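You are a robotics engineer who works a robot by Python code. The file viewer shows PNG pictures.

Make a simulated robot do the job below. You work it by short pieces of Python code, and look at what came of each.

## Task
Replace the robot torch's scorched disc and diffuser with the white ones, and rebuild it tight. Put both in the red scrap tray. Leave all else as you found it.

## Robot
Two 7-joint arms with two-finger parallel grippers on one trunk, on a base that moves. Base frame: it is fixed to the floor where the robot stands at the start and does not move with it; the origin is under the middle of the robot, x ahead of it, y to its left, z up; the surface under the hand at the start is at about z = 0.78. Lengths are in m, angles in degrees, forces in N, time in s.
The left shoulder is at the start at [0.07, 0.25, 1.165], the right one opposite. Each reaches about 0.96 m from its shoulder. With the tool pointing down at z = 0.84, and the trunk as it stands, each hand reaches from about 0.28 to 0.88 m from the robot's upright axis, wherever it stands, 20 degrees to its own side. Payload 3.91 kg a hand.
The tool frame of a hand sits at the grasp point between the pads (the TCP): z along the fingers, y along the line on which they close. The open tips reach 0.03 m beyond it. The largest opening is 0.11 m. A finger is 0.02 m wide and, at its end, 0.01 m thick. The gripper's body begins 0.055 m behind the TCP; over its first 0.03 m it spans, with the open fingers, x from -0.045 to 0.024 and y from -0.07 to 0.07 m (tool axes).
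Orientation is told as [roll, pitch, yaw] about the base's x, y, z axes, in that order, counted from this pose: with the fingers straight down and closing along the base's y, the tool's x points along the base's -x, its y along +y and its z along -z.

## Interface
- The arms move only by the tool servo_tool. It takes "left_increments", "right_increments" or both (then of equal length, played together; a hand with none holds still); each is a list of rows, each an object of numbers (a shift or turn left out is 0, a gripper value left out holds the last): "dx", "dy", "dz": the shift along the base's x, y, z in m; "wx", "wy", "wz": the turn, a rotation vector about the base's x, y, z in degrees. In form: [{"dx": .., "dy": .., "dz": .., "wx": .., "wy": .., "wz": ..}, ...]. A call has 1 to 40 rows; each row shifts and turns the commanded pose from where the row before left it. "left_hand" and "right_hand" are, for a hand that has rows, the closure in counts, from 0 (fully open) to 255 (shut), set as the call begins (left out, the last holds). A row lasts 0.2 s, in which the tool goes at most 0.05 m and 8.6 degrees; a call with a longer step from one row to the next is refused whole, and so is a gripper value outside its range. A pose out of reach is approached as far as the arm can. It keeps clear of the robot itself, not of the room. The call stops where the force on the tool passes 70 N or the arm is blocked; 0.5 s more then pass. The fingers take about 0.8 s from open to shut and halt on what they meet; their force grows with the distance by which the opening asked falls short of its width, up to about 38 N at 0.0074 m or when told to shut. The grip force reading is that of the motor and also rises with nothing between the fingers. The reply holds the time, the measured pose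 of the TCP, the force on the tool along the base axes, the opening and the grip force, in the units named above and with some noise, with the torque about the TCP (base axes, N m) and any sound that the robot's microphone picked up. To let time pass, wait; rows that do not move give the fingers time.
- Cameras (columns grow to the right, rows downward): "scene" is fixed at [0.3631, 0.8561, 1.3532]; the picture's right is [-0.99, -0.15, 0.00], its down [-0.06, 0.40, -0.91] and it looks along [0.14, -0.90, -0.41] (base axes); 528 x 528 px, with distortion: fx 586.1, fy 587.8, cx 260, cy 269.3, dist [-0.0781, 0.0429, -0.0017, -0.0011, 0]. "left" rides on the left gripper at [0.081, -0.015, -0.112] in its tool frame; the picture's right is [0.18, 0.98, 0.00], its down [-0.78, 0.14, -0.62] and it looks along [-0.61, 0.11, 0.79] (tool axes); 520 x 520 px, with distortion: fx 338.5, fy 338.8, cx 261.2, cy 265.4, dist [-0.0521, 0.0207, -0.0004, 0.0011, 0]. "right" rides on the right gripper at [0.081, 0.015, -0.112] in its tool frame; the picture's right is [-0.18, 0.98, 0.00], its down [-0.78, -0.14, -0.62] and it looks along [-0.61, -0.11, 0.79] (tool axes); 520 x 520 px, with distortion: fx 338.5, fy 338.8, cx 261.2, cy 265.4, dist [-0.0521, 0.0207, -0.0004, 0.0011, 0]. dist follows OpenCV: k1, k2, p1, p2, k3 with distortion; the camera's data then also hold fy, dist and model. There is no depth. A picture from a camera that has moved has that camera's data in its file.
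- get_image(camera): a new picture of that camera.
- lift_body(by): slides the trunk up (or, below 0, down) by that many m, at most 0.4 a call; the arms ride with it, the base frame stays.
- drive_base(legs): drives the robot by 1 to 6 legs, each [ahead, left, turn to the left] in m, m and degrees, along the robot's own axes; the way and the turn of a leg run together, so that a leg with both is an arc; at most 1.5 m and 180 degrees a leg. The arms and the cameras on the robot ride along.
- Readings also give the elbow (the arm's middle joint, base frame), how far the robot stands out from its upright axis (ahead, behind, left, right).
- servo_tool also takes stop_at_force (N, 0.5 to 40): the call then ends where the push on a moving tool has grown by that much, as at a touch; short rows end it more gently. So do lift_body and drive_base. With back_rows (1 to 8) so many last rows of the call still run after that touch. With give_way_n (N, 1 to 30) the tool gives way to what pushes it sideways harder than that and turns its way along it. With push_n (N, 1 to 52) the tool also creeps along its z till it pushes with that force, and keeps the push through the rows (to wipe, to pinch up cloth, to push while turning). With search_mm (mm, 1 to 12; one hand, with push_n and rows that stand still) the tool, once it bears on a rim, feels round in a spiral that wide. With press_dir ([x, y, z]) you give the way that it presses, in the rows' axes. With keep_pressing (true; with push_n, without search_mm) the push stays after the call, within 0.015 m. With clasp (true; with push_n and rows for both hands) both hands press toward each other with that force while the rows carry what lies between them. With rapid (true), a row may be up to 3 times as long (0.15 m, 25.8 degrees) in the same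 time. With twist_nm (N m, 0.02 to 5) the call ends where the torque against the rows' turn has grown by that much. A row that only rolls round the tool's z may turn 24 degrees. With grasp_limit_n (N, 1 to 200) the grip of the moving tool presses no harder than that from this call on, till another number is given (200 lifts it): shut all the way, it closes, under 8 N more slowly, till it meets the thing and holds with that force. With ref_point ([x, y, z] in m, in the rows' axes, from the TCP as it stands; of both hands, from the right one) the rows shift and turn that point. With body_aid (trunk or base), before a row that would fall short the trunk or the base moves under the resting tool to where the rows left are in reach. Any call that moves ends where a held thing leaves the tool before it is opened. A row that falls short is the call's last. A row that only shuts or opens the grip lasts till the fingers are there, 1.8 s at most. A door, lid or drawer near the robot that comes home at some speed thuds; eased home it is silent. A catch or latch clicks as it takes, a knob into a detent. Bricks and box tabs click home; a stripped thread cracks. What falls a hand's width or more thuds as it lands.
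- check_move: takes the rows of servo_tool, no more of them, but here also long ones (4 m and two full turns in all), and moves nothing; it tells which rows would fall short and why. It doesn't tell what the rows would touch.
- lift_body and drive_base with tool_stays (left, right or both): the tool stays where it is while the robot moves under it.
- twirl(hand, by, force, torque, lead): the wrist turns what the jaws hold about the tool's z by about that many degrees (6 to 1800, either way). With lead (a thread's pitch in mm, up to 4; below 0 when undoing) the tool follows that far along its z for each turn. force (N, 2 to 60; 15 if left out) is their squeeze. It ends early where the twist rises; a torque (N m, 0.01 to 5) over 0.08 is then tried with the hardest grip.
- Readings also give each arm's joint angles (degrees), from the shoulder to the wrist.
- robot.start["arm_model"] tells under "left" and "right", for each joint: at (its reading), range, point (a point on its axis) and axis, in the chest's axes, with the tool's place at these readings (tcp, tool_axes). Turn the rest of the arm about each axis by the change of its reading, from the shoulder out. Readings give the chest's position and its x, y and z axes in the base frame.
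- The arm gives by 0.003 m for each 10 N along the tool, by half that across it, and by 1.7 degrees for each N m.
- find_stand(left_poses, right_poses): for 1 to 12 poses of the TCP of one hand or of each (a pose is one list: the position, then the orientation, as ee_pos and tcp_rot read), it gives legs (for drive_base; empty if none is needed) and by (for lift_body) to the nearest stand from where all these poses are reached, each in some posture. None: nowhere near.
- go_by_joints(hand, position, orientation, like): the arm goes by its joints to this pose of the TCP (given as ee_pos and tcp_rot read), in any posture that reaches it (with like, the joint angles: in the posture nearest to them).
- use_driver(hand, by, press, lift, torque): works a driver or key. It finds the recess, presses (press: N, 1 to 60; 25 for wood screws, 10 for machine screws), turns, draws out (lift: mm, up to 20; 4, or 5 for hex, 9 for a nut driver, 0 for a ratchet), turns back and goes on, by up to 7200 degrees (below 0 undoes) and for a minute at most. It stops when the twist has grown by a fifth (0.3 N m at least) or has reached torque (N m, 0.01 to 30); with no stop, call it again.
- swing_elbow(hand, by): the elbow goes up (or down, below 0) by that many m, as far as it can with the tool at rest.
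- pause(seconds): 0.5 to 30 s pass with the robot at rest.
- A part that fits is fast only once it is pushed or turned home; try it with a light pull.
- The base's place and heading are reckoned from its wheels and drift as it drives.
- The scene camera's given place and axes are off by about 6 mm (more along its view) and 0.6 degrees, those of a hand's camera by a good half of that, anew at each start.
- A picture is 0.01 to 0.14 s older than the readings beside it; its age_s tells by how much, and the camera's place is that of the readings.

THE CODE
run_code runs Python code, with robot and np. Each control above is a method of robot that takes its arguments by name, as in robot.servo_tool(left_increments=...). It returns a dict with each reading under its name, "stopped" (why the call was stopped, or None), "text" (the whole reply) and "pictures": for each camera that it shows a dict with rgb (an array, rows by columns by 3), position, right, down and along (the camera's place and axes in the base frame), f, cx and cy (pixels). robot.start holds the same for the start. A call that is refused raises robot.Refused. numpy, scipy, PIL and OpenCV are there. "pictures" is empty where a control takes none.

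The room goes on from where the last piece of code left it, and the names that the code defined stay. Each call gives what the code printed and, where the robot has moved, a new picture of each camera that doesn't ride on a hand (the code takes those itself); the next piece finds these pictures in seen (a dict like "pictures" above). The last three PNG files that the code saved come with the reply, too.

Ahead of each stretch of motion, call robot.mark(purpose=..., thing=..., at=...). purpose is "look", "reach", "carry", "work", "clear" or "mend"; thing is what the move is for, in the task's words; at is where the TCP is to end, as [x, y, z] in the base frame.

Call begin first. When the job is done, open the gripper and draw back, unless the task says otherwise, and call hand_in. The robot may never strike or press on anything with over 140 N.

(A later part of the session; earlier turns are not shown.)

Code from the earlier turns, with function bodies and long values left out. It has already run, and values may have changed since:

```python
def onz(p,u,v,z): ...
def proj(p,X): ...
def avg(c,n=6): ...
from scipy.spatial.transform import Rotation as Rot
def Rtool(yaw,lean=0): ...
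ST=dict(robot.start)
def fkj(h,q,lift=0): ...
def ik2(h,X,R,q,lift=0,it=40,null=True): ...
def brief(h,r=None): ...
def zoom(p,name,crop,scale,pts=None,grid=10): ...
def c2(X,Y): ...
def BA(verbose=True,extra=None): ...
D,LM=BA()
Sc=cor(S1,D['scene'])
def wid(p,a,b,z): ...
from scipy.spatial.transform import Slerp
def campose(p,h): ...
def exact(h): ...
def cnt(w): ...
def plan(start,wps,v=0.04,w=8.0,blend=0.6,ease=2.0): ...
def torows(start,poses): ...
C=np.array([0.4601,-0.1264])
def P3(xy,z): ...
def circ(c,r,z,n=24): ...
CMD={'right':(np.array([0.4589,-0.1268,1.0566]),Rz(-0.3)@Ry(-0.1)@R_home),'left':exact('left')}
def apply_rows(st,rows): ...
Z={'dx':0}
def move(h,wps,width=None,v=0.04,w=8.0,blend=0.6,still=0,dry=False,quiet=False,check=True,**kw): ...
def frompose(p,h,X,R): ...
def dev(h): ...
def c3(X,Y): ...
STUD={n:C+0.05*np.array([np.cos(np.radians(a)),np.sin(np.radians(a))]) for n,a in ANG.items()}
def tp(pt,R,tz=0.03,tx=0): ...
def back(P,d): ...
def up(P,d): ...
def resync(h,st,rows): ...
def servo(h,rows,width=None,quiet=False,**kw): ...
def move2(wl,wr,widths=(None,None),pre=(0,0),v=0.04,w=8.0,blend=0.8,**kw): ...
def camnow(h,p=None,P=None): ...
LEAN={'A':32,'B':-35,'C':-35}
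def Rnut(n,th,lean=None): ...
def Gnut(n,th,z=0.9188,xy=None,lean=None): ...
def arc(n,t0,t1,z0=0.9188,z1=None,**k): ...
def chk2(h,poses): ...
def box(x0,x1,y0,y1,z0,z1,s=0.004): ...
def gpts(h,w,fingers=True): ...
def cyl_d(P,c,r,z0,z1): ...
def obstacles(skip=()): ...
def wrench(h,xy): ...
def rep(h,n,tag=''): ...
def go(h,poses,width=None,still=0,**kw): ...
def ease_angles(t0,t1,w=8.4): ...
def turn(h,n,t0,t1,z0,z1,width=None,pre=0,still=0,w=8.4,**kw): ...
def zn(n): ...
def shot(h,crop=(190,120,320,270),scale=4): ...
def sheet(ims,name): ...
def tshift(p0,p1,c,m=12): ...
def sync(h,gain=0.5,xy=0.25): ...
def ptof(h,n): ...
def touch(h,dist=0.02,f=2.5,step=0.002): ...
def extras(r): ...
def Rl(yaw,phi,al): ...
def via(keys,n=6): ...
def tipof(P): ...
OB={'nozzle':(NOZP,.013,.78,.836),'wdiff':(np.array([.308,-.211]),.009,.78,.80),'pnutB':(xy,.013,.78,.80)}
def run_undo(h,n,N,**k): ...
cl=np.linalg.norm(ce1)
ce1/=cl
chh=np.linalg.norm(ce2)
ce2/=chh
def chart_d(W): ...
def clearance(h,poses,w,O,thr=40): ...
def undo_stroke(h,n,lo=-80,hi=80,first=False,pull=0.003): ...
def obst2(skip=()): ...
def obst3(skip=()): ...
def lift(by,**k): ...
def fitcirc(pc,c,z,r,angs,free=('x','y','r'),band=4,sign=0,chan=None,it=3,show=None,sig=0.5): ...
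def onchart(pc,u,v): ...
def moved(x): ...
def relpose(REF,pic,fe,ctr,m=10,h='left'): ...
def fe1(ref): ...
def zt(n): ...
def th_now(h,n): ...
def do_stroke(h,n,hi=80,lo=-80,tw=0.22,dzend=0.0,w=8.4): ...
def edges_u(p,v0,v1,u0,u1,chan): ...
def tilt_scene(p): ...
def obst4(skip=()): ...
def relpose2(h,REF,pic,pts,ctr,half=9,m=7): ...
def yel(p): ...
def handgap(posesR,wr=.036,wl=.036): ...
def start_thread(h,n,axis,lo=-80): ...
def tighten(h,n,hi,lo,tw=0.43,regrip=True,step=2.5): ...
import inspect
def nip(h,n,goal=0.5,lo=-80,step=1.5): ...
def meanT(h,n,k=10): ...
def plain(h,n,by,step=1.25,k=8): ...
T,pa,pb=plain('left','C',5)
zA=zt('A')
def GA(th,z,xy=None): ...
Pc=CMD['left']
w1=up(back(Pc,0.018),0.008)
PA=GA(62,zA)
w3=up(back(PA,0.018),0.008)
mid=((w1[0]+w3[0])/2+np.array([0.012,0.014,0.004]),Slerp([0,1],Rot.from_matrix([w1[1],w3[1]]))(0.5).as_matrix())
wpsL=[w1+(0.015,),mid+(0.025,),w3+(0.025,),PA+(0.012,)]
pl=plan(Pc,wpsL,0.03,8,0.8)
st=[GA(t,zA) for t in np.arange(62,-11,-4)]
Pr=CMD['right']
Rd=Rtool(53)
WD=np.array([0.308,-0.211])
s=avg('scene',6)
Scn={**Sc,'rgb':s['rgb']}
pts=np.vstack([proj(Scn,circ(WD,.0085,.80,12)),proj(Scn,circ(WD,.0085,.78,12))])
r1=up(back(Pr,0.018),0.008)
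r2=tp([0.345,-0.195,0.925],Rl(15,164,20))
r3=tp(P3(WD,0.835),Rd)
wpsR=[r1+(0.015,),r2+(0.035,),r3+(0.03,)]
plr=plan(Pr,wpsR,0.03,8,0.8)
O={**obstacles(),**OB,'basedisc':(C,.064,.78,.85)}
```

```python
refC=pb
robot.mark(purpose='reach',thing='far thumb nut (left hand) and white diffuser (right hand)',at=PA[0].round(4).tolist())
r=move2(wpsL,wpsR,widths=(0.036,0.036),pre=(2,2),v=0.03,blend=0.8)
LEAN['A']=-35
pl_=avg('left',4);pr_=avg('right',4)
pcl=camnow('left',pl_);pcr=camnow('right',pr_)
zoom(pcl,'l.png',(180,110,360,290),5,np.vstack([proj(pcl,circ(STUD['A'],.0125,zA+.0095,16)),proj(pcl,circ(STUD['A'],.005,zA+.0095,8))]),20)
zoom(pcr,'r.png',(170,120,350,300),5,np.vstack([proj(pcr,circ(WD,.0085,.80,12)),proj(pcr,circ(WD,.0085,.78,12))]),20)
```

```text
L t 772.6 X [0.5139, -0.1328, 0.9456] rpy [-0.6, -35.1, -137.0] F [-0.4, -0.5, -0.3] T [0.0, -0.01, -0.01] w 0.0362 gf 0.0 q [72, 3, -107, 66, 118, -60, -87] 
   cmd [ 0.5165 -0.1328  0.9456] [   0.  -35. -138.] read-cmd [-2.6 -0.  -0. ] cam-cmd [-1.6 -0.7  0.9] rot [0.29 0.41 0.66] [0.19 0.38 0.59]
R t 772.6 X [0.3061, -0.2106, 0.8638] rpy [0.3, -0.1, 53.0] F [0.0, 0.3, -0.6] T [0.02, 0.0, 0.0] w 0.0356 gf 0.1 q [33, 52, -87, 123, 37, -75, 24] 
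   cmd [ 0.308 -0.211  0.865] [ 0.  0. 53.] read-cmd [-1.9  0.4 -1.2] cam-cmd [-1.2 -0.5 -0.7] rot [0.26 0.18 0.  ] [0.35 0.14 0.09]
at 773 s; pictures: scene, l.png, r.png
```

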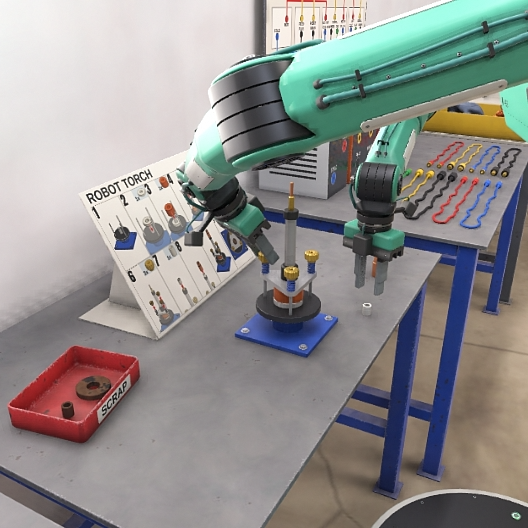

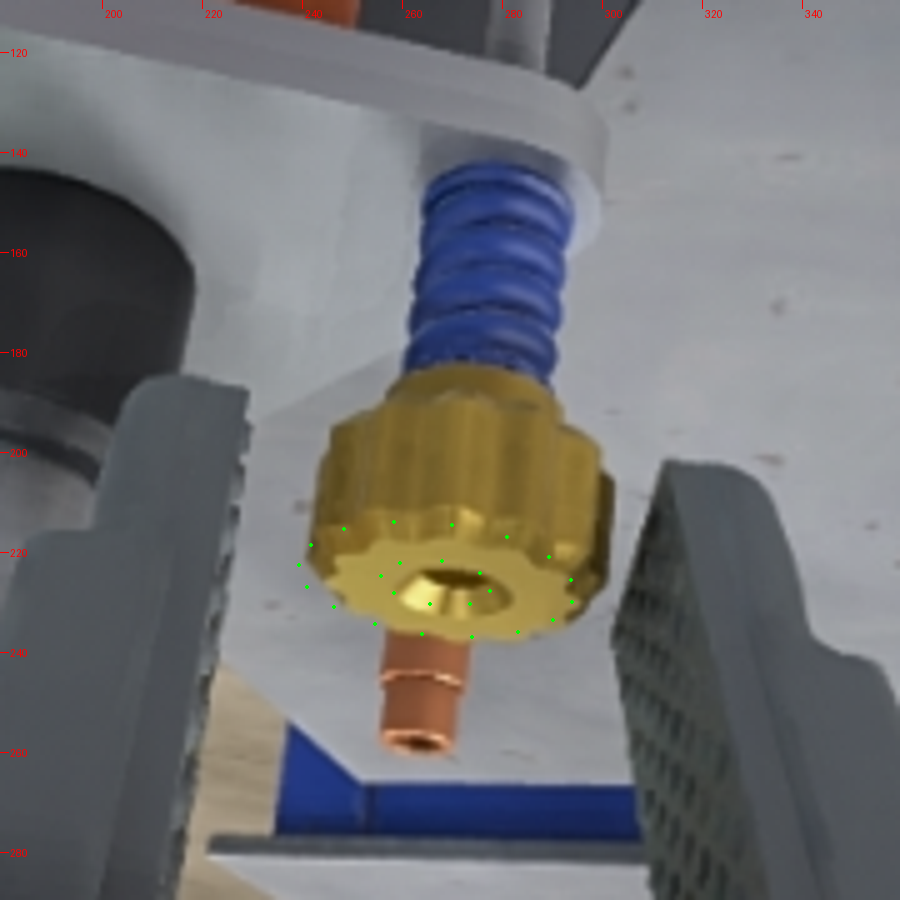

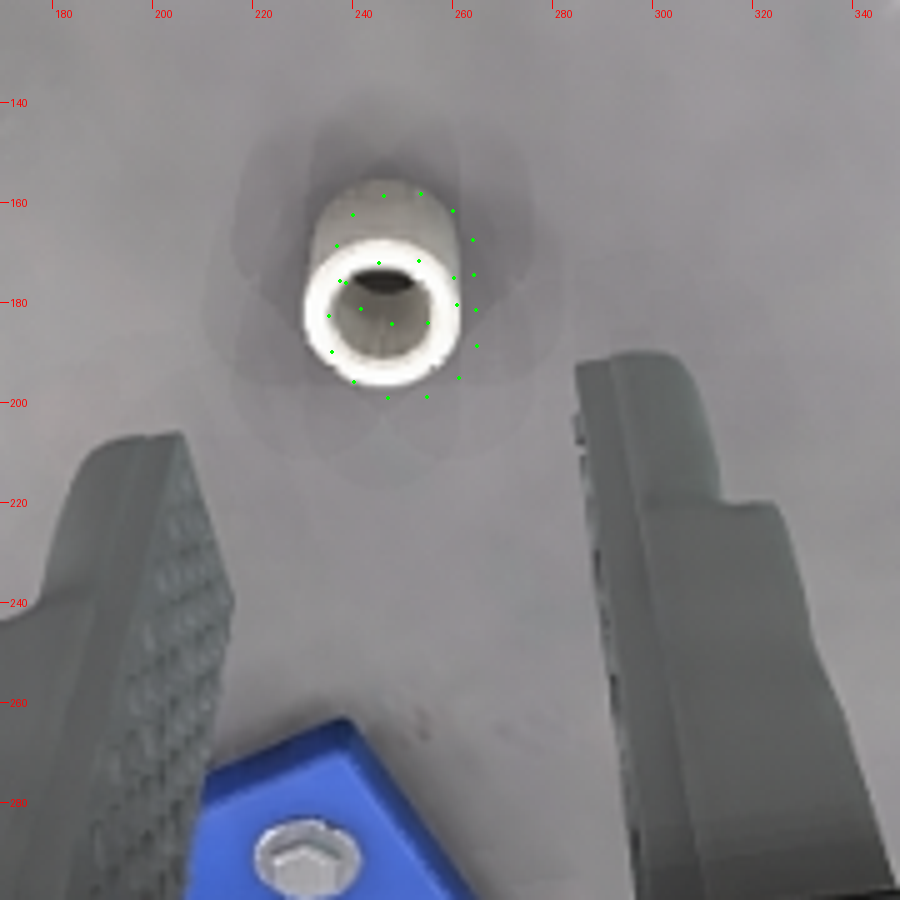

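```python
STUD_A_right=STUD['A'].copy();STUD['A']=np.array([0.5085,-0.1432])
robot.mark(purpose='work',thing='far thumb nut of the torch',at=Gnut('A',15,zA)[0].round(4).tolist())
P=Gnut('A',62,zA)
half=((CMD['left'][0]+P[0])/2,P[1])
servo('left',torows(CMD['left'],[half,P])+[Z],width=0,quiet=True,grasp_limit_n=200)
r=tighten('left','A',62,-3,tw=0.45,regrip=False)
print(th_now('left','A'))
```

```text
grip t 773.5 F [-4.7  0.9  1. ] Tnut [-0.01 -0.12  0.07] w 0.0254 gf 38.0 dX [-2.7 -0.2 -0.5] dR [0.2 0.5 0.5] q [72, 2, -107, 65, 118, -60, -88]
  >> ['stopped in row 7 (left hand): the torque grew by the amount asked; the commanded pose is now the measured one']
turned 13.6 t 775.4 F [-0.7  2.   1.1] Tnut [-0.29  0.01 -0.2 ] w 0.0243 gf 37.6 dX [-1.8  0.6 -0.5] dR [ 0.4  0.7 -0. ] q [71, -3, -106, 57, 119, -71, -102]
tilt (291.05, 290.92)
48.374999999999964
at 775 s; pictures: scene, l.png
```

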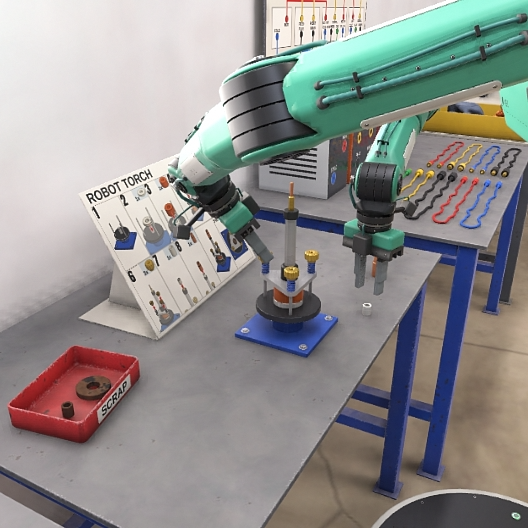

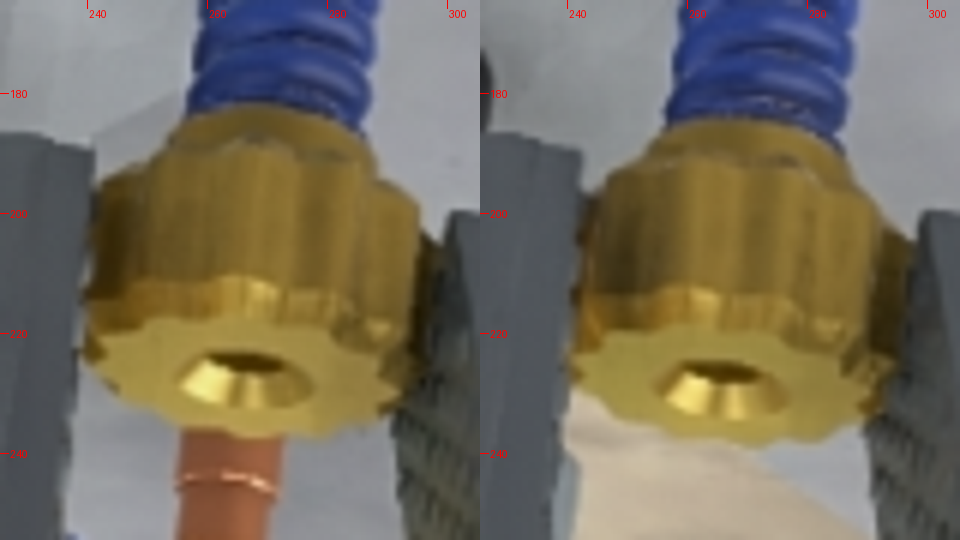

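```python
T,pa3,pb3=plain('left','A',8,step=2,k=2)
print('tilt',tilt_scene(avg('scene',6)))
```

```text
th 40.4 t 776.5 F [-2.1  2.5  0. ] Tnut [-0.11 -0.05  0.64] w 0.0244 gf 37.8 dX [-1.3  1.2  0.4] dR [0.5 0.9 1.8] q [71, -5, -106, 52, 119, -76, -108]
 meanT [-0.25 -0.07  0.52] sd [0.09 0.01 0.03] Tz [0.55 0.5 ] F [-2.   2.5  2. ] w 0.0244 t 777.0
tilt (291.07, 290.9)
at 777 s; pictures: scene, l.png
```

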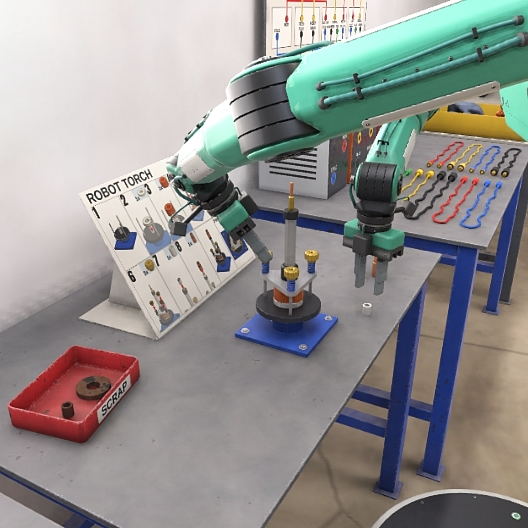

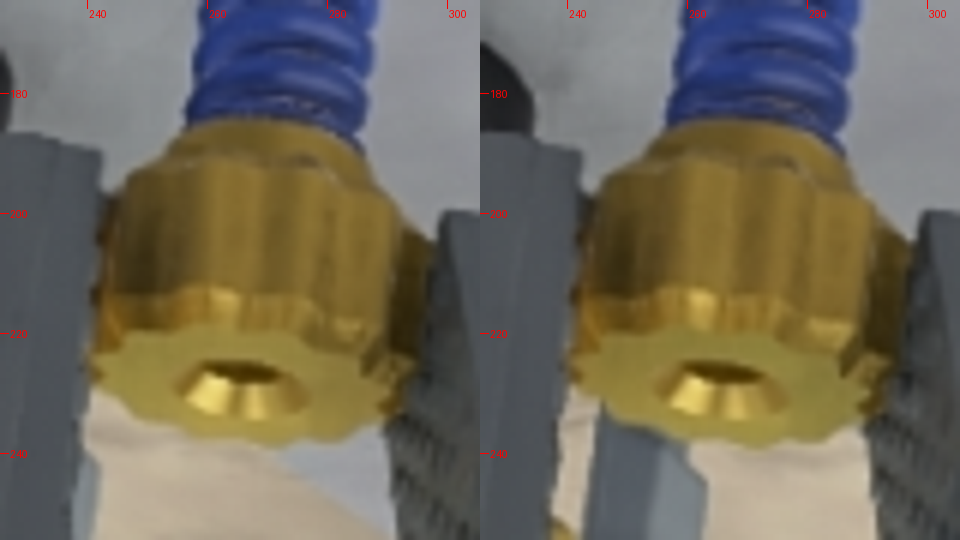

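```python
sync('right',0.7,0.7);dev('right')
pr_=avg('right',6);pcr=camnow('right',pr_)
c0=onz(pcr,246,182,0.80);print(c0)
for z in (0.799,0.80,0.801,0.802):
    o,e=fitcirc(pcr,c0,z,.009,np.arange(0,360,10),sign=-1,chan=(1,1,1),show='z.png')
    i_,e2=fitcirc(pcr,c0,z,.0058,np.arange(0,360,10),sign=1,chan=(1,1,1),band=2.5)
    print(z,o.round(4),e,i_.round(4),e2)
# bottom rim seen on the camera's side
b,e=fitcirc(pcr,o[:2],0.78,o[3],np.arange(233-60,233+61,8),free=('z',),sign=0);print('bottom',b.round(4),e)
zoom(pcr,'r.png',(220,145,275,205),14,np.vstack([proj(pcr,circ(o[:2],o[3],o[2],18)),proj(pcr,circ(o[:2],o[3],b[2],18))]),10)
# left way out
PL=CMD['left']
l1=up(back(PL,0.025),0.008)
l2=(np.array([0.53,-0.02,1.00]),Rl(230,45,25))
l3=(np.array([0.45,0.25,1.05]),Rtool(-75))
wl=[l1+(0.02,),l2+(0.04,),l3+(0.045,)]
pll=plan(PL,wl,0.04,8,0.8);print(len(pll),clearance('left',pll,.036,obstacles(),thr=200));print(chk2('left',pll))
```

```text
cmd [ 0.307  -0.211   0.8647] [ 0.  0. 53.] read-cmd [-0.7  0.4 -0.4] cam-cmd [-0.  -0.5  0.2] rot [0.2 0.1 0. ] [0.34 0.1  0.04]
[ 0.3067 -0.2143  0.8   ]
0.799 [ 0.3069 -0.214   0.799   0.0088] 0.1 [ 0.307  -0.2141  0.799   0.0055] 0.15
0.8 [ 0.3066 -0.2143  0.8     0.0087] 0.1 [ 0.3066 -0.2144  0.8     0.0055] 0.16
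0.801 [ 0.3062 -0.2146  0.801   0.0087] 0.11 [ 0.3063 -0.2147  0.801   0.0055] 0.13
0.802 [ 0.3059 -0.2148  0.802   0.0086] 0.1 [ 0.3059 -0.215   0.802   0.0054] 0.15
bottom [ 0.3059 -0.2148  0.7841  0.0086] 0.17
15 {'tube': 21.4, 'hub': 23.1, 'collar': 42.0, 'tip': 50.2, 'plate': 30.7, 'nutA': 4.5, 'nutB': 65.5, 'nutC': 44.3, 'table': 139.7, 'chart': 105.0}
every row is in reach
at 777 s; pictures: scene, z.png, r.png
```

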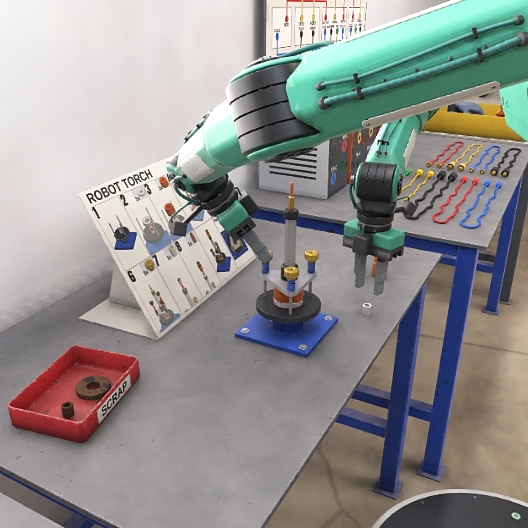

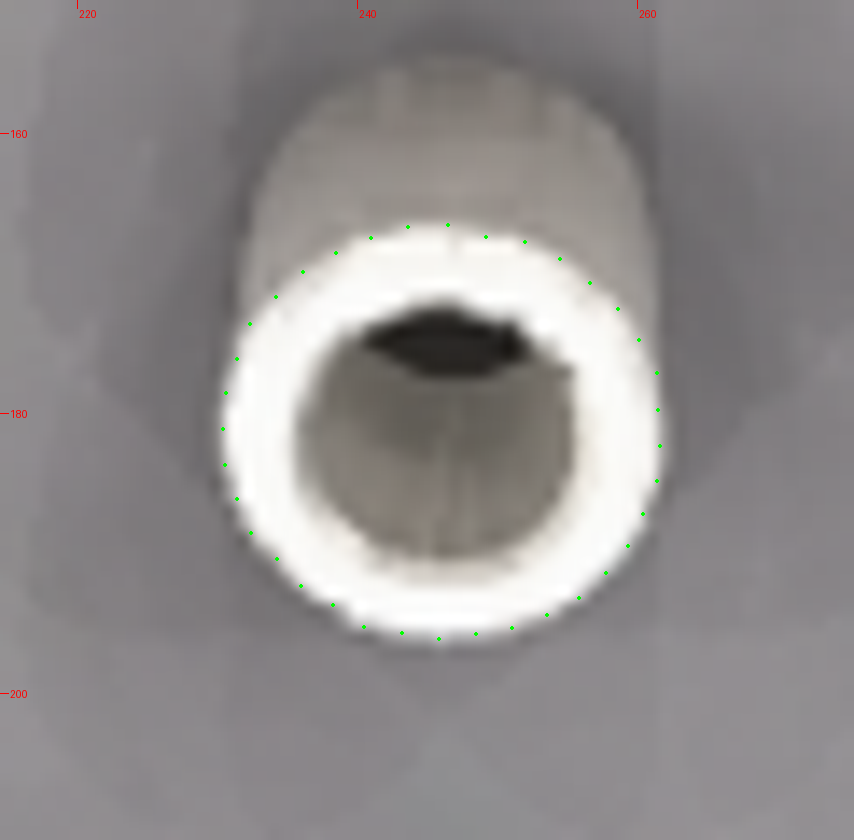

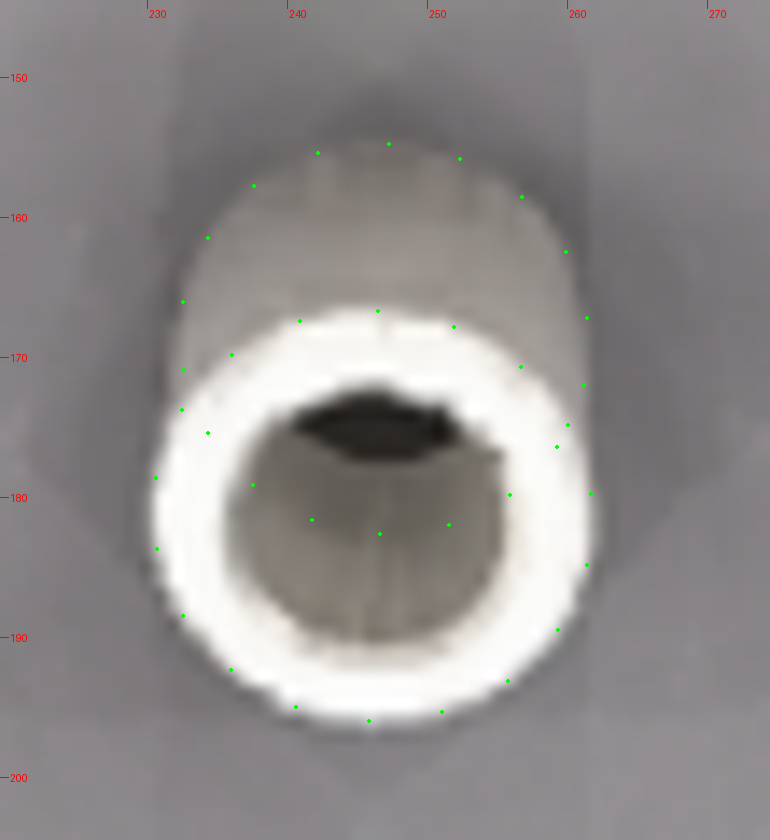

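```python
print({k:robot.start[k] for k in robot.start if k.endswith(('ee_pos','tcp_rot','joint angles'))})
WD=np.array([0.3073,-0.2137])
l2=(np.array([0.52,-0.02,1.00]),Rl(232,45,25))
l3=(np.array([0.30,0.36,1.02]),Rtool(-40))
wl=[l1+(0.02,),l2+(0.04,),l3+(0.045,)]
pll=plan(PL,wl,0.04,8,0.8);print(len(pll),clearance('left',pll,.036,obstacles(),thr=200));print(chk2('left',pll))
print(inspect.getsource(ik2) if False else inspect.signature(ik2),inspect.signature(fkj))
```

```text
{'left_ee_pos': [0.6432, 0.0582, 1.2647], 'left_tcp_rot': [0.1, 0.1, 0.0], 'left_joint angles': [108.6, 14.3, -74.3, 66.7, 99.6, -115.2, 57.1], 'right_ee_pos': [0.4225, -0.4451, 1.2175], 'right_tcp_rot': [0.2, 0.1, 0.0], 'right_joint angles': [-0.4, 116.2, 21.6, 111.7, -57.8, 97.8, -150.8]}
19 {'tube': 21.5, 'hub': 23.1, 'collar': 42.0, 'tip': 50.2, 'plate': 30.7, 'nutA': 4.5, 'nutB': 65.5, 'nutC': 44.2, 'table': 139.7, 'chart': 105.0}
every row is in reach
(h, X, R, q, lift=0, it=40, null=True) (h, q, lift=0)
at 777 s; pictures: scene
```

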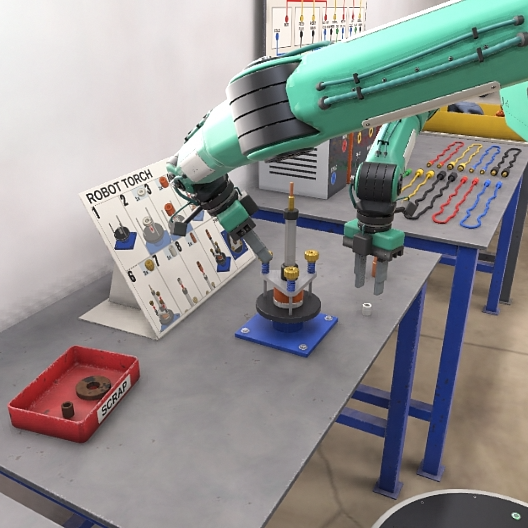

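```python
PG=(P3(WD,0.8175),Rd)
robot.mark(purpose='reach',thing='white diffuser (the left hand draws clear of the far nut)',at=PG[0].round(4).tolist())
r=move2(wl,[(P3(WD,0.845),Rd,0.012),PG+(0.01,)],widths=(0.036,0.036),pre=(2,10),v=0.04,blend=0.8)
r=servo('right',[Z],width=0,grasp_limit_n=12)
pr_=avg('right',6);pcr=camnow('right',pr_);Wg=pcr
o,e=fitcirc(pcr,WD,0.798,.0087,np.arange(0,360,10),sign=-1,chan=(1,1,1),show='z.png');print(o.round(4),e)
i_,e2=fitcirc(pcr,WD,0.798,.0056,np.arange(0,360,10),sign=1,chan=(1,1,1),band=3);print(i_.round(4),e2)
zoom(pcr,'r.png',(190,160,310,280),7,np.vstack([proj(pcr,circ(i_[:2],.0087,.798,18)),proj(pcr,circ(i_[:2],.0087,.78,18))]),10)
```

```text
L t 782.9 X [0.2995, 0.3605, 1.0218] rpy [-0.3, -0.3, -39.2] F [1.1, -1.1, 0.0] T [0.01, 0.01, 0.02] w 0.0349 gf 0.1 q [87, 85, -125, 140, 59, -66, 22] 
   cmd [0.3  0.36 1.02] [ -0.  -0. -40.] read-cmd [-0.5  0.5  1.8] cam-cmd [0.6 1.4 2.5] rot [-0.42 -0.04  0.8 ] [-0.45 -0.07  0.79]
R t 782.9 X [0.3083, -0.2141, 0.8171] rpy [0.2, 0.0, 53.0] F [0.0, -0.5, -0.4] T [0.03, 0.03, -0.01] w 0.0356 gf 0.1 q [31, 50, -88, 116, 34, -70, 23] 
   cmd [ 0.3073 -0.2137  0.8175] [ 0.  0. 53.] read-cmd [ 1.  -0.4 -0.4] cam-cmd [0.8 1.5 0.7] rot [0.12 0.16 0.  ] [ 0.27 -0.01  0.03]
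R t 784.7 X [0.3088, -0.2135, 0.8186] rpy [0.1, 0.0, 53.0] F [-0.2, -0.2, 2.4] T [-0.01, 0.02, -0.01] w 0.0165 gf 10.6 q [31, 50, -88, 116, 34, -71, 23] 
[ 0.3074 -0.2138  0.798   0.0088] 0.21
[ 0.3069 -0.2142  0.798   0.0051] 0.2
at 785 s; pictures: scene, z.png, r.png
```

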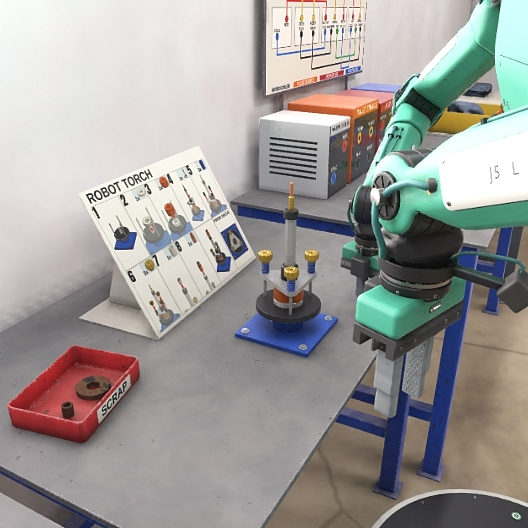

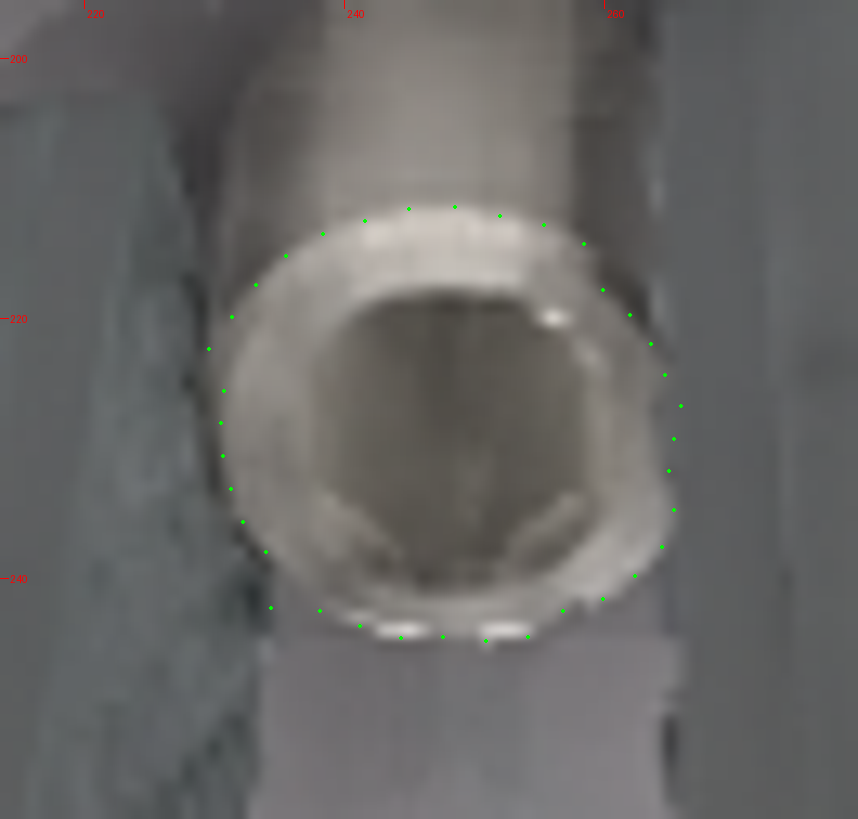

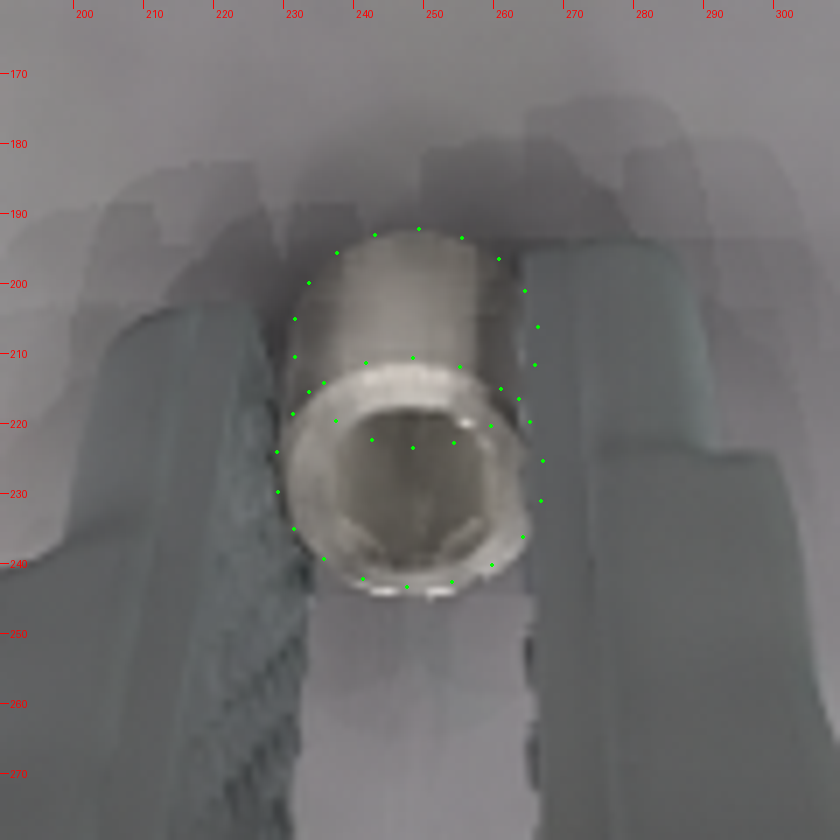

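```python
CT=np.array([0.4595,-0.1257]);R0=Rtool(0)
wp=[(P3(WD,0.86),Rd,0.025),(np.array([0.345,-0.192,1.05]),Rtool(25),0.045),(np.array([0.41,-0.153,1.135]),Rtool(5),0.04),(P3(CT,1.135),R0,0.025),(P3(CT,1.121),R0,0.01)]
plr=plan(CMD['right'],wp,0.04,8,0.8);print(len(plr),clearance('right',plr[2:],.0165,{**obstacles(),'basedisc':(C,.064,.78,.85),'nozzle':OB['nozzle']},thr=100))
print(min(cyl_d(np.array([p[0]-[0,0,.038]]),C,.005,1.02,1.073)[0] for p in plr))
robot.mark(purpose='carry',thing='white diffuser onto the torch tip',at=[0.4595,-0.1257,1.059])
r=move('right',wp,blend=0.8)
pr_=avg('right',6);pcr=camnow('right',pr_)
pts=np.vstack([proj(pcr,circ(CT,.0135,1.021,18)),proj(pcr,circ(CT,.005,1.045,10)),proj(pcr,circ(CT,.003,1.072,8)),proj(pcr,circ(CT,.0087,1.121-.0195,18))])
zoom(pcr,'r.png',(200,120,300,260),7,pts,10)
s=avg('scene',10);Scn={**Sc,'rgb':s['rgb']}
zoom(Scn,'z.png',(265,150,320,230),12,np.vstack([proj(Scn,P3(CT,z)) for z in (1.021,1.045,1.072,1.083,1.091)]),10)
```

```text
15 {'tube': 81.0, 'collar': 69.0, 'tip': 18.2, 'plate': 71.7, 'nutB': 54.0, 'basedisc': 92.0, 'table': 61.8}
0.010000000000000231
R t 788.0 X [0.4587, -0.1248, 1.12] rpy [0.1, -0.3, 0.2] F [0.3, 0.5, -0.4] T [-0.01, 0.03, 0.03] w 0.0165 gf 10.9 q [64, 38, -73, 122, 73, -101, 79] 
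   cmd [ 0.4595 -0.1257  1.121 ] [ 0.  0. -0.] read-cmd [-0.8  0.9 -1. ] cam-cmd [ 0.1 -0.2  0.3] rot [ 0.1 -0.3  0.2] [ 0.02 -0.33  0.19]
at 788 s; pictures: scene, r.png, z.png
```

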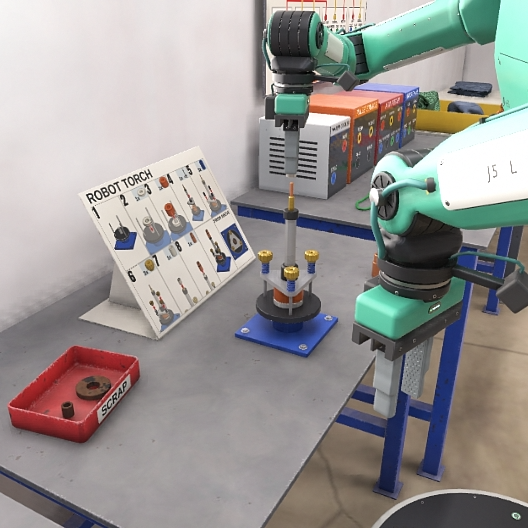

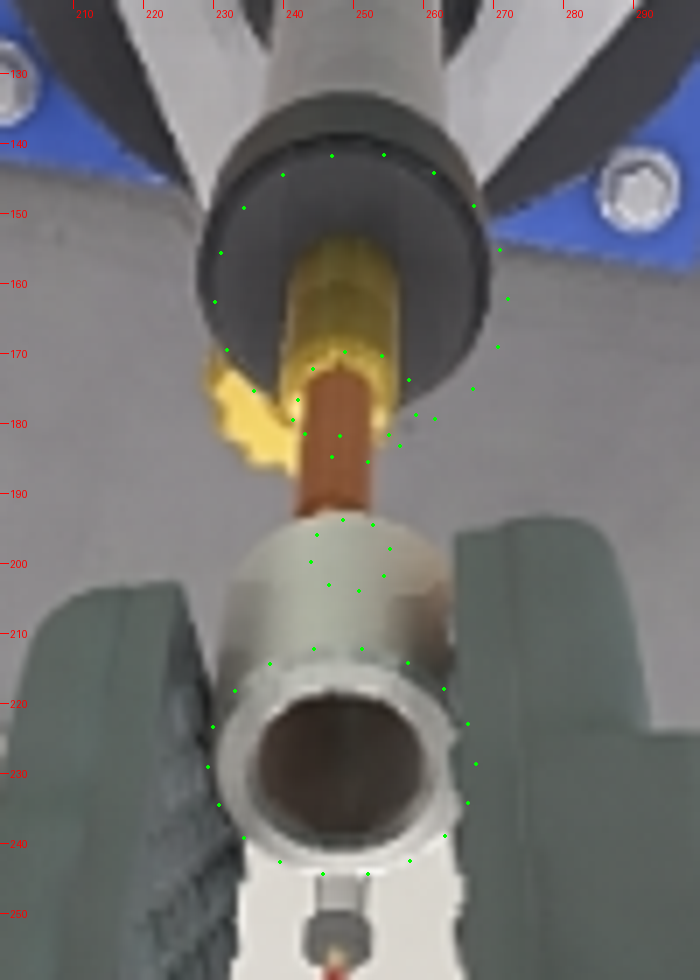

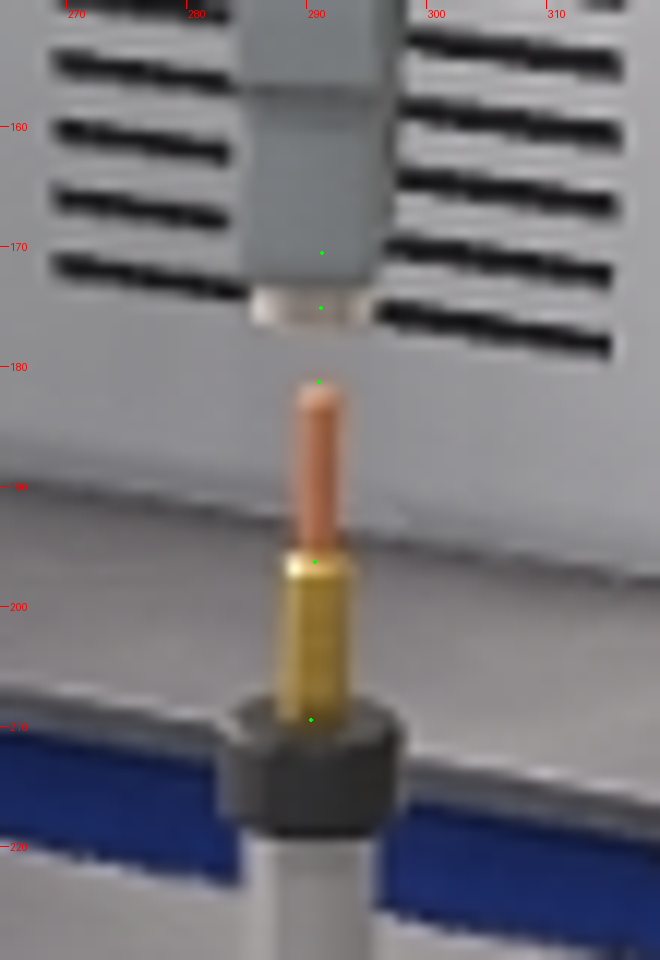

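```python
zt_=CMD['right'][0][2]
dI,e=fitcirc(pcr,CT,zt_-.0195,.0056,np.arange(0,360,10),sign=1,chan=(1,1,1),band=3);print('bore',dI.round(5),e)
dO,e=fitcirc(pcr,CT,zt_-.0195,.0087,list(range(-60,61,10))+list(range(120,241,10)),sign=-1,chan=(1,1,1),band=2);print('outer',dO.round(5),e)
for z in (1.019,1.020,1.021,1.022):
    cc,e=fitcirc(pcr,CT+[-.0019,-.0015],z,.0135,list(range(50,121,6))+list(range(-110,-80,6)),sign=1,chan=(1,1,1),band=3,show='z.png');print('collar',cc.round(5),e)
# side silhouettes of holder and tip: lateral offset along picture rows
def sides(p,v0,v1,u0,u1,chan):
    im=p['rgb'].astype(float)@np.array(chan,float);row=im[v0:v1+1,u0:u1].mean(0);x=np.arange(u0,u1);xs=np.arange(u0,u1-1,.02)
    from scipy.interpolate import CubicSpline
    g=CubicSpline(x,row)(xs,1);return xs[g.argmax()],xs[g.argmin()]
for nm,(v0,v1,ch) in {'tip':(186,191,(1,-.3,-.7)),'holder':(160,166,(.6,.4,-1))}.items():
    a,b=sides(pcr,v0,v1,236,262,ch);print(nm,a,b,(a+b)/2)
    for z in np.arange(1.02,1.075,.001):
        uv=proj(pcr,P3(cc[:2],z))[0]
        if abs(uv[1]-(v0+v1)/2)<.45: print('   axis at',z,uv)
for nm,(v0,v1,ch) in {'tip':(184,194,(1,-.3,-.7)),'holder':(198,207,(.6,.4,-1)),'diff':(174,175,(1.3,.5,-.8))}.items():
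    a,b=sides(s,v0,v1,281,300,ch);print('scene',nm,round(a,2),round(b,2),round((a+b)/2,2))
for z in (1.085,1.058,1.033): print(z,proj(Scn,P3(CT,z)))
```

```text
bore [ 0.4602 -0.126   1.1015  0.0061] 0.18
outer [ 0.4603 -0.1259  1.1015  0.0084] 0.14
collar [ 0.4581 -0.1271  1.019   0.0136] 0.1
collar [ 0.4577 -0.127   1.02    0.0135] 0.1
collar [ 0.4573 -0.1269  1.021   0.0135] 0.1
collar [ 0.457  -0.1268  1.022   0.0134] 0.09
tip 241.22000000000267 252.6200000000085 246.9200000000056
   axis at 1.0639999999999952 [246.9402 188.1849]
holder 240.56000000000233 256.38000000001045 248.4700000000064
   axis at 1.0279999999999991 [248.417 163.063]
scene tip 289.36 292.72 291.04
scene holder 288.18 293.52 290.85
scene diff 285.44 295.92 290.68
1.085 [[291.2788 173.9978]]
1.058 [[290.9294 189.174 ]]
1.033 [[290.6089 202.9495]]
at 788 s; pictures: z.png
```

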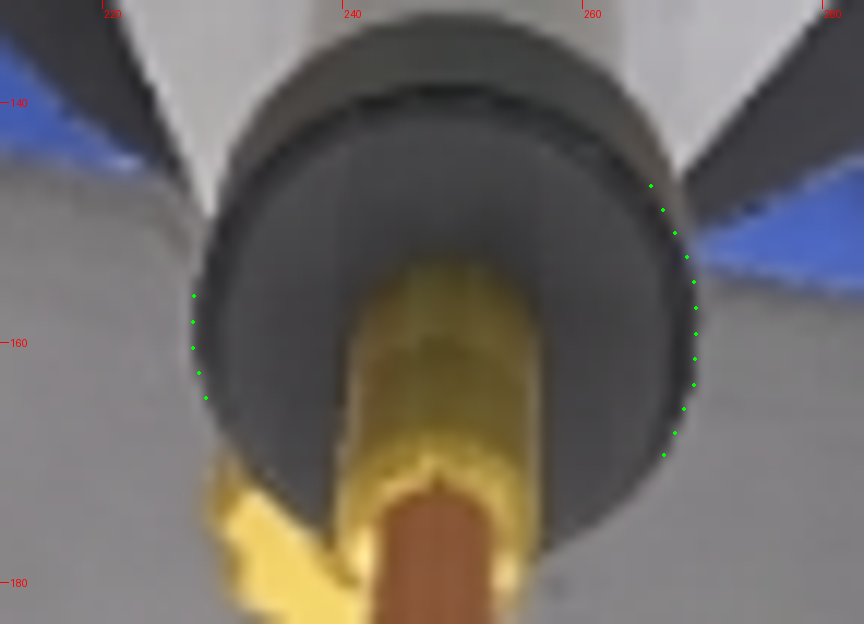

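```python
CT2=CT+np.array([-0.0015,-0.0011])
r=go('right',[(P3(CT2*.6+CT*.4,1.119),R0),(P3(CT2,1.116),R0)]+[(P3(CT2,z),R0) for z in np.arange(1.112,1.0875,-.004)],stop_at_force=3)
brief('right');dev('right')
def look_diff():
    global pr_,pcr,s,Scn
    pr_=avg('right',6);pcr=camnow('right',pr_);s=avg('scene',10);Scn={**Sc,'rgb':s['rgb']}
    X=CMD['right'][0]
    zoom(pcr,'r.png',(200,140,300,260),7,np.vstack([proj(pcr,circ(X[:2],.0135,1.019,18)),proj(pcr,circ(X[:2],.0087,X[2]-.0195,18))]),10)
    zoom(Scn,'z.png',(265,165,320,230),12,np.vstack([proj(Scn,P3(X[:2],z)) for z in (1.021,1.045,X[2]-.038)]),10)
look_diff()
X=CMD['right'][0]
dI,e=fitcirc(pcr,X,X[2]-.0195,.0060,np.arange(0,360,10),sign=1,chan=(1,1,1),band=2);print('bore',dI.round(5),e)
cc,e=fitcirc(pcr,X,1.019,.0135,list(range(70,121,6))+list(range(-115,-85,6)),sign=1,chan=(1,1,1),band=3);print('collar',cc.round(5),e)
for nm,(v0,v1,ch) in {'holder':(199,207,(.6,.4,-1)),'diff':(192,193,(1.3,.5,-.8))}.items():
    a,b=sides(s,v0,v1,281,300,ch);print('scene',nm,round(a,2),round(b,2),round((a+b)/2,2))
for z in (1.052,1.033): print(z,proj(Scn,P3(CT,z)))
```

```text
R t 790.3 X [0.459, -0.1261, 1.0883] rpy [0.1, -0.3, 0.2] F [-0.3, 0.3, -0.1] T [-0.05, -0.04, -0.01] w 0.0165 gf 11.4 q [62, 38, -75, 121, 69, -98, 78] 
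   cmd [ 0.458  -0.1268  1.088 ] [0. 0. 0.] read-cmd [1.  0.7 0.3] cam-cmd [ 1.1  0.6 -0.7] rot [ 0.1 -0.3  0.2] [ 0.09 -0.31  0.23]
bore [ 0.4586 -0.1271  1.0685  0.0062] 0.1
collar [ 0.4574 -0.1273  1.019   0.0135] 0.11
scene holder 288.12 293.54 290.83
scene diff 285.54 284.26 284.9
1.052 [[290.8522 192.5042]]
1.033 [[290.6089 202.9495]]
at 790 s; pictures: scene, r.png, z.png
```

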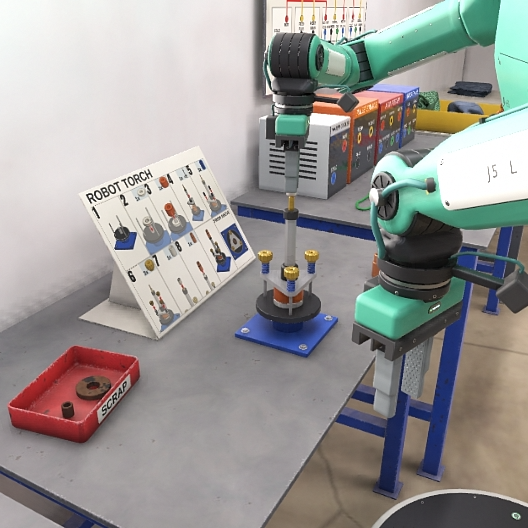

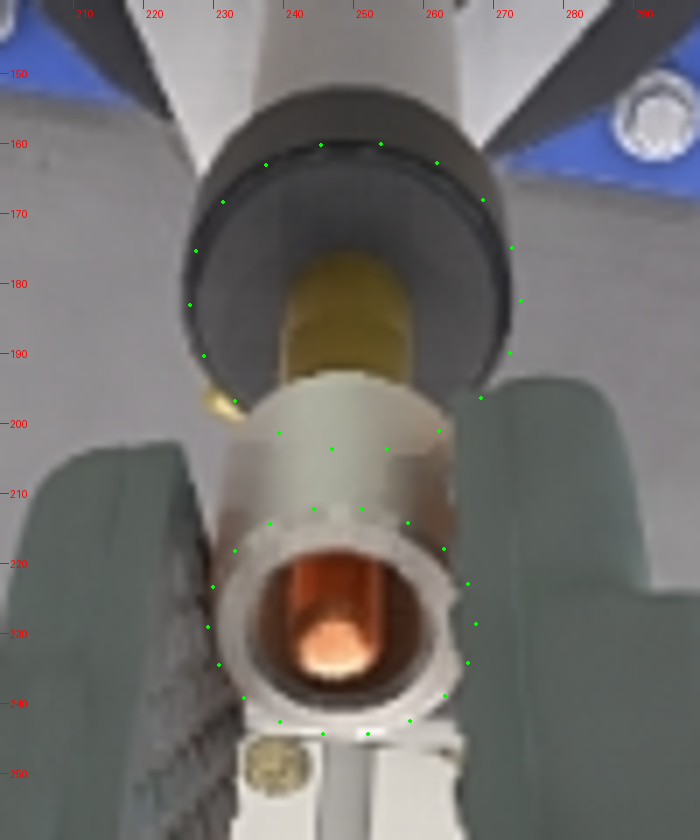

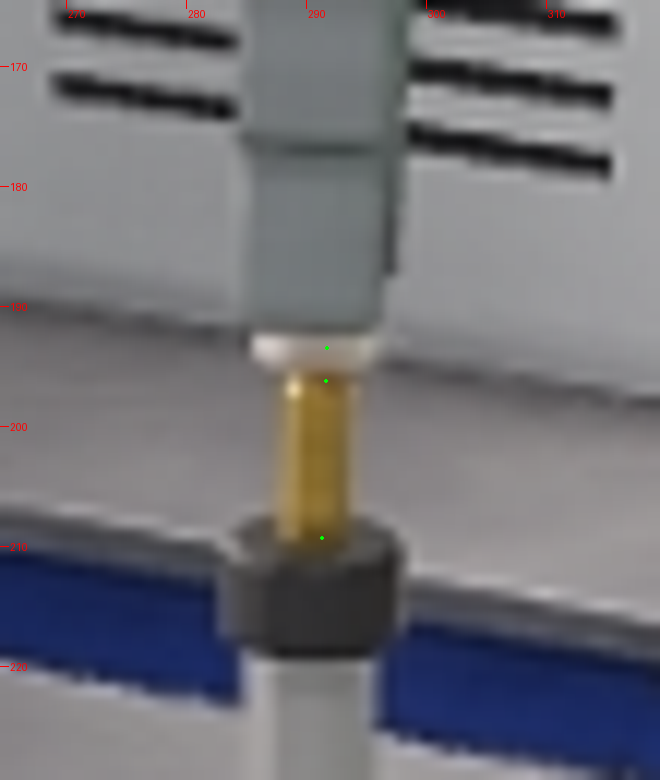

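```python
CT3=CT2+np.array([-0.0007,-0.0003])
r=go('right',[(P3(CT3,z),R0) for z in [1.087,1.0855,1.084,1.082,1.080,1.077,1.074,1.071,1.068,1.065,1.063,1.0615,1.060,1.059,1.058,1.057,1.056,1.055]],stop_at_force=3)
brief('right');dev('right')
look_diff()
```

```text
>> ["stopped in row 14 (right hand): the force on the tool changed by as much as was asked; the commanded pose now lies on the row's line, as far along as the tool got"]
R t 793.6 X [0.4593, -0.1262, 1.0623] rpy [0.1, -0.3, 0.2] F [0.1, -0.4, -0.3] T [-0.02, 0.02, 0.01] w 0.0165 gf 10.9 q [59, 38, -76, 120, 66, -96, 77] STOP:stopped in row 14 (right hand): the force on the tool changed by as much as was asked; the commanded pose now lies on the row's line, as far along as the tool got
   cmd [ 0.4573 -0.1271  1.0628] [-0.  0.  0.] read-cmd [ 2.   0.9 -0.5] cam-cmd [-0.1 -0.1  0.5] rot [ 0.1 -0.3  0.2] [ 0.06 -0.3   0.15]
at 794 s; pictures: scene, r.png, z.png
```

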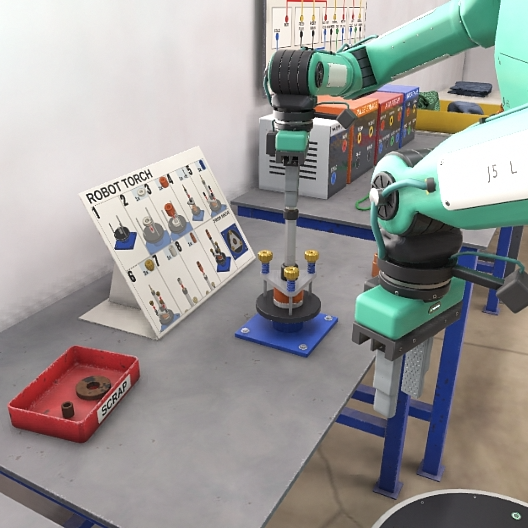

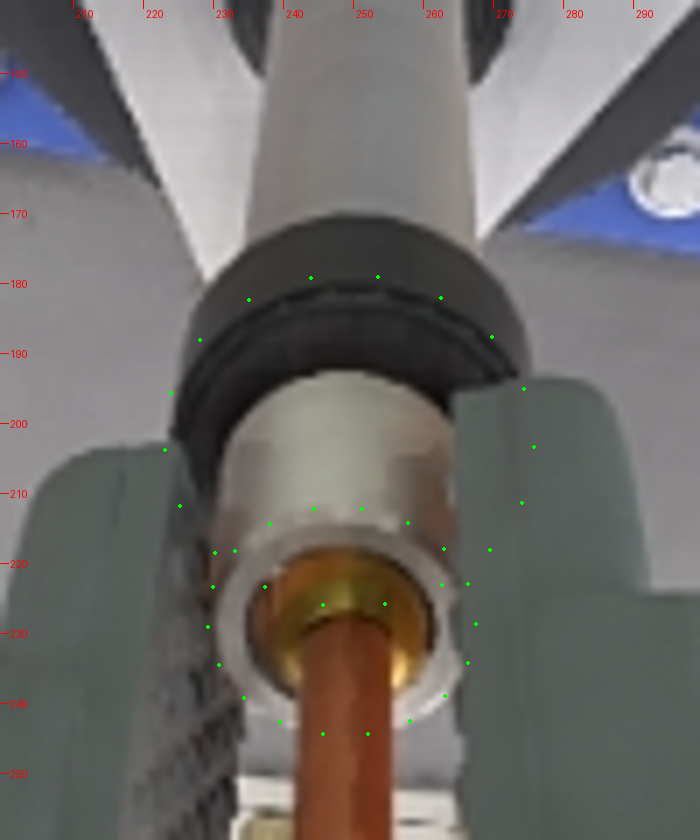

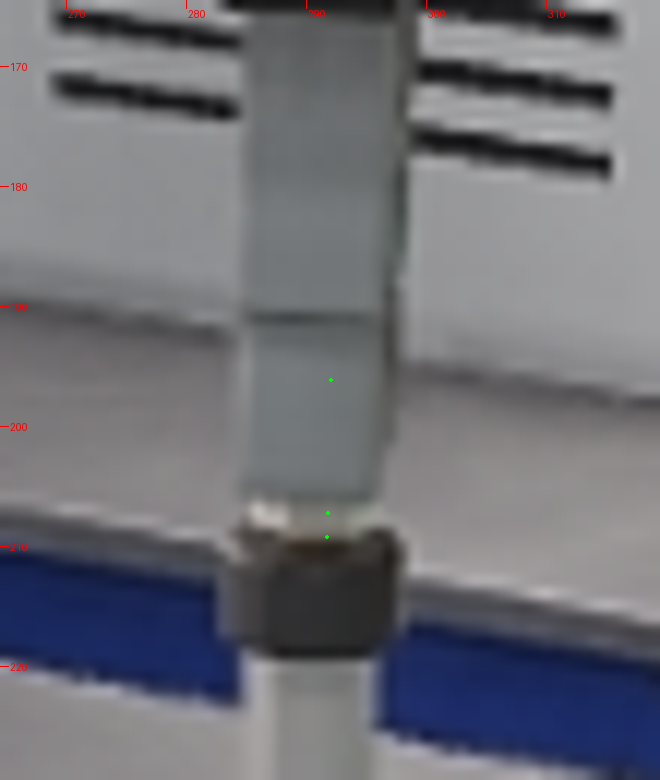

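```python
r=go('right',[(P3(CT3,z),R0) for z in [1.0615,1.0603,1.0595]],still=2)
brief('right');print(ST.get('right_mean force'))
look_diff()
```

```text
R t 794.7 X [0.4582, -0.1269, 1.0601] rpy [0.2, -0.4, 0.3] F [2.2, 0.3, 1.7] T [0.04, -0.04, 0.01] w 0.0165 gf 11.4 q [59, 38, -76, 120, 66, -96, 77] 
[2.81, 0.46, 1.6]
at 795 s; pictures: scene, r.png, z.png
```

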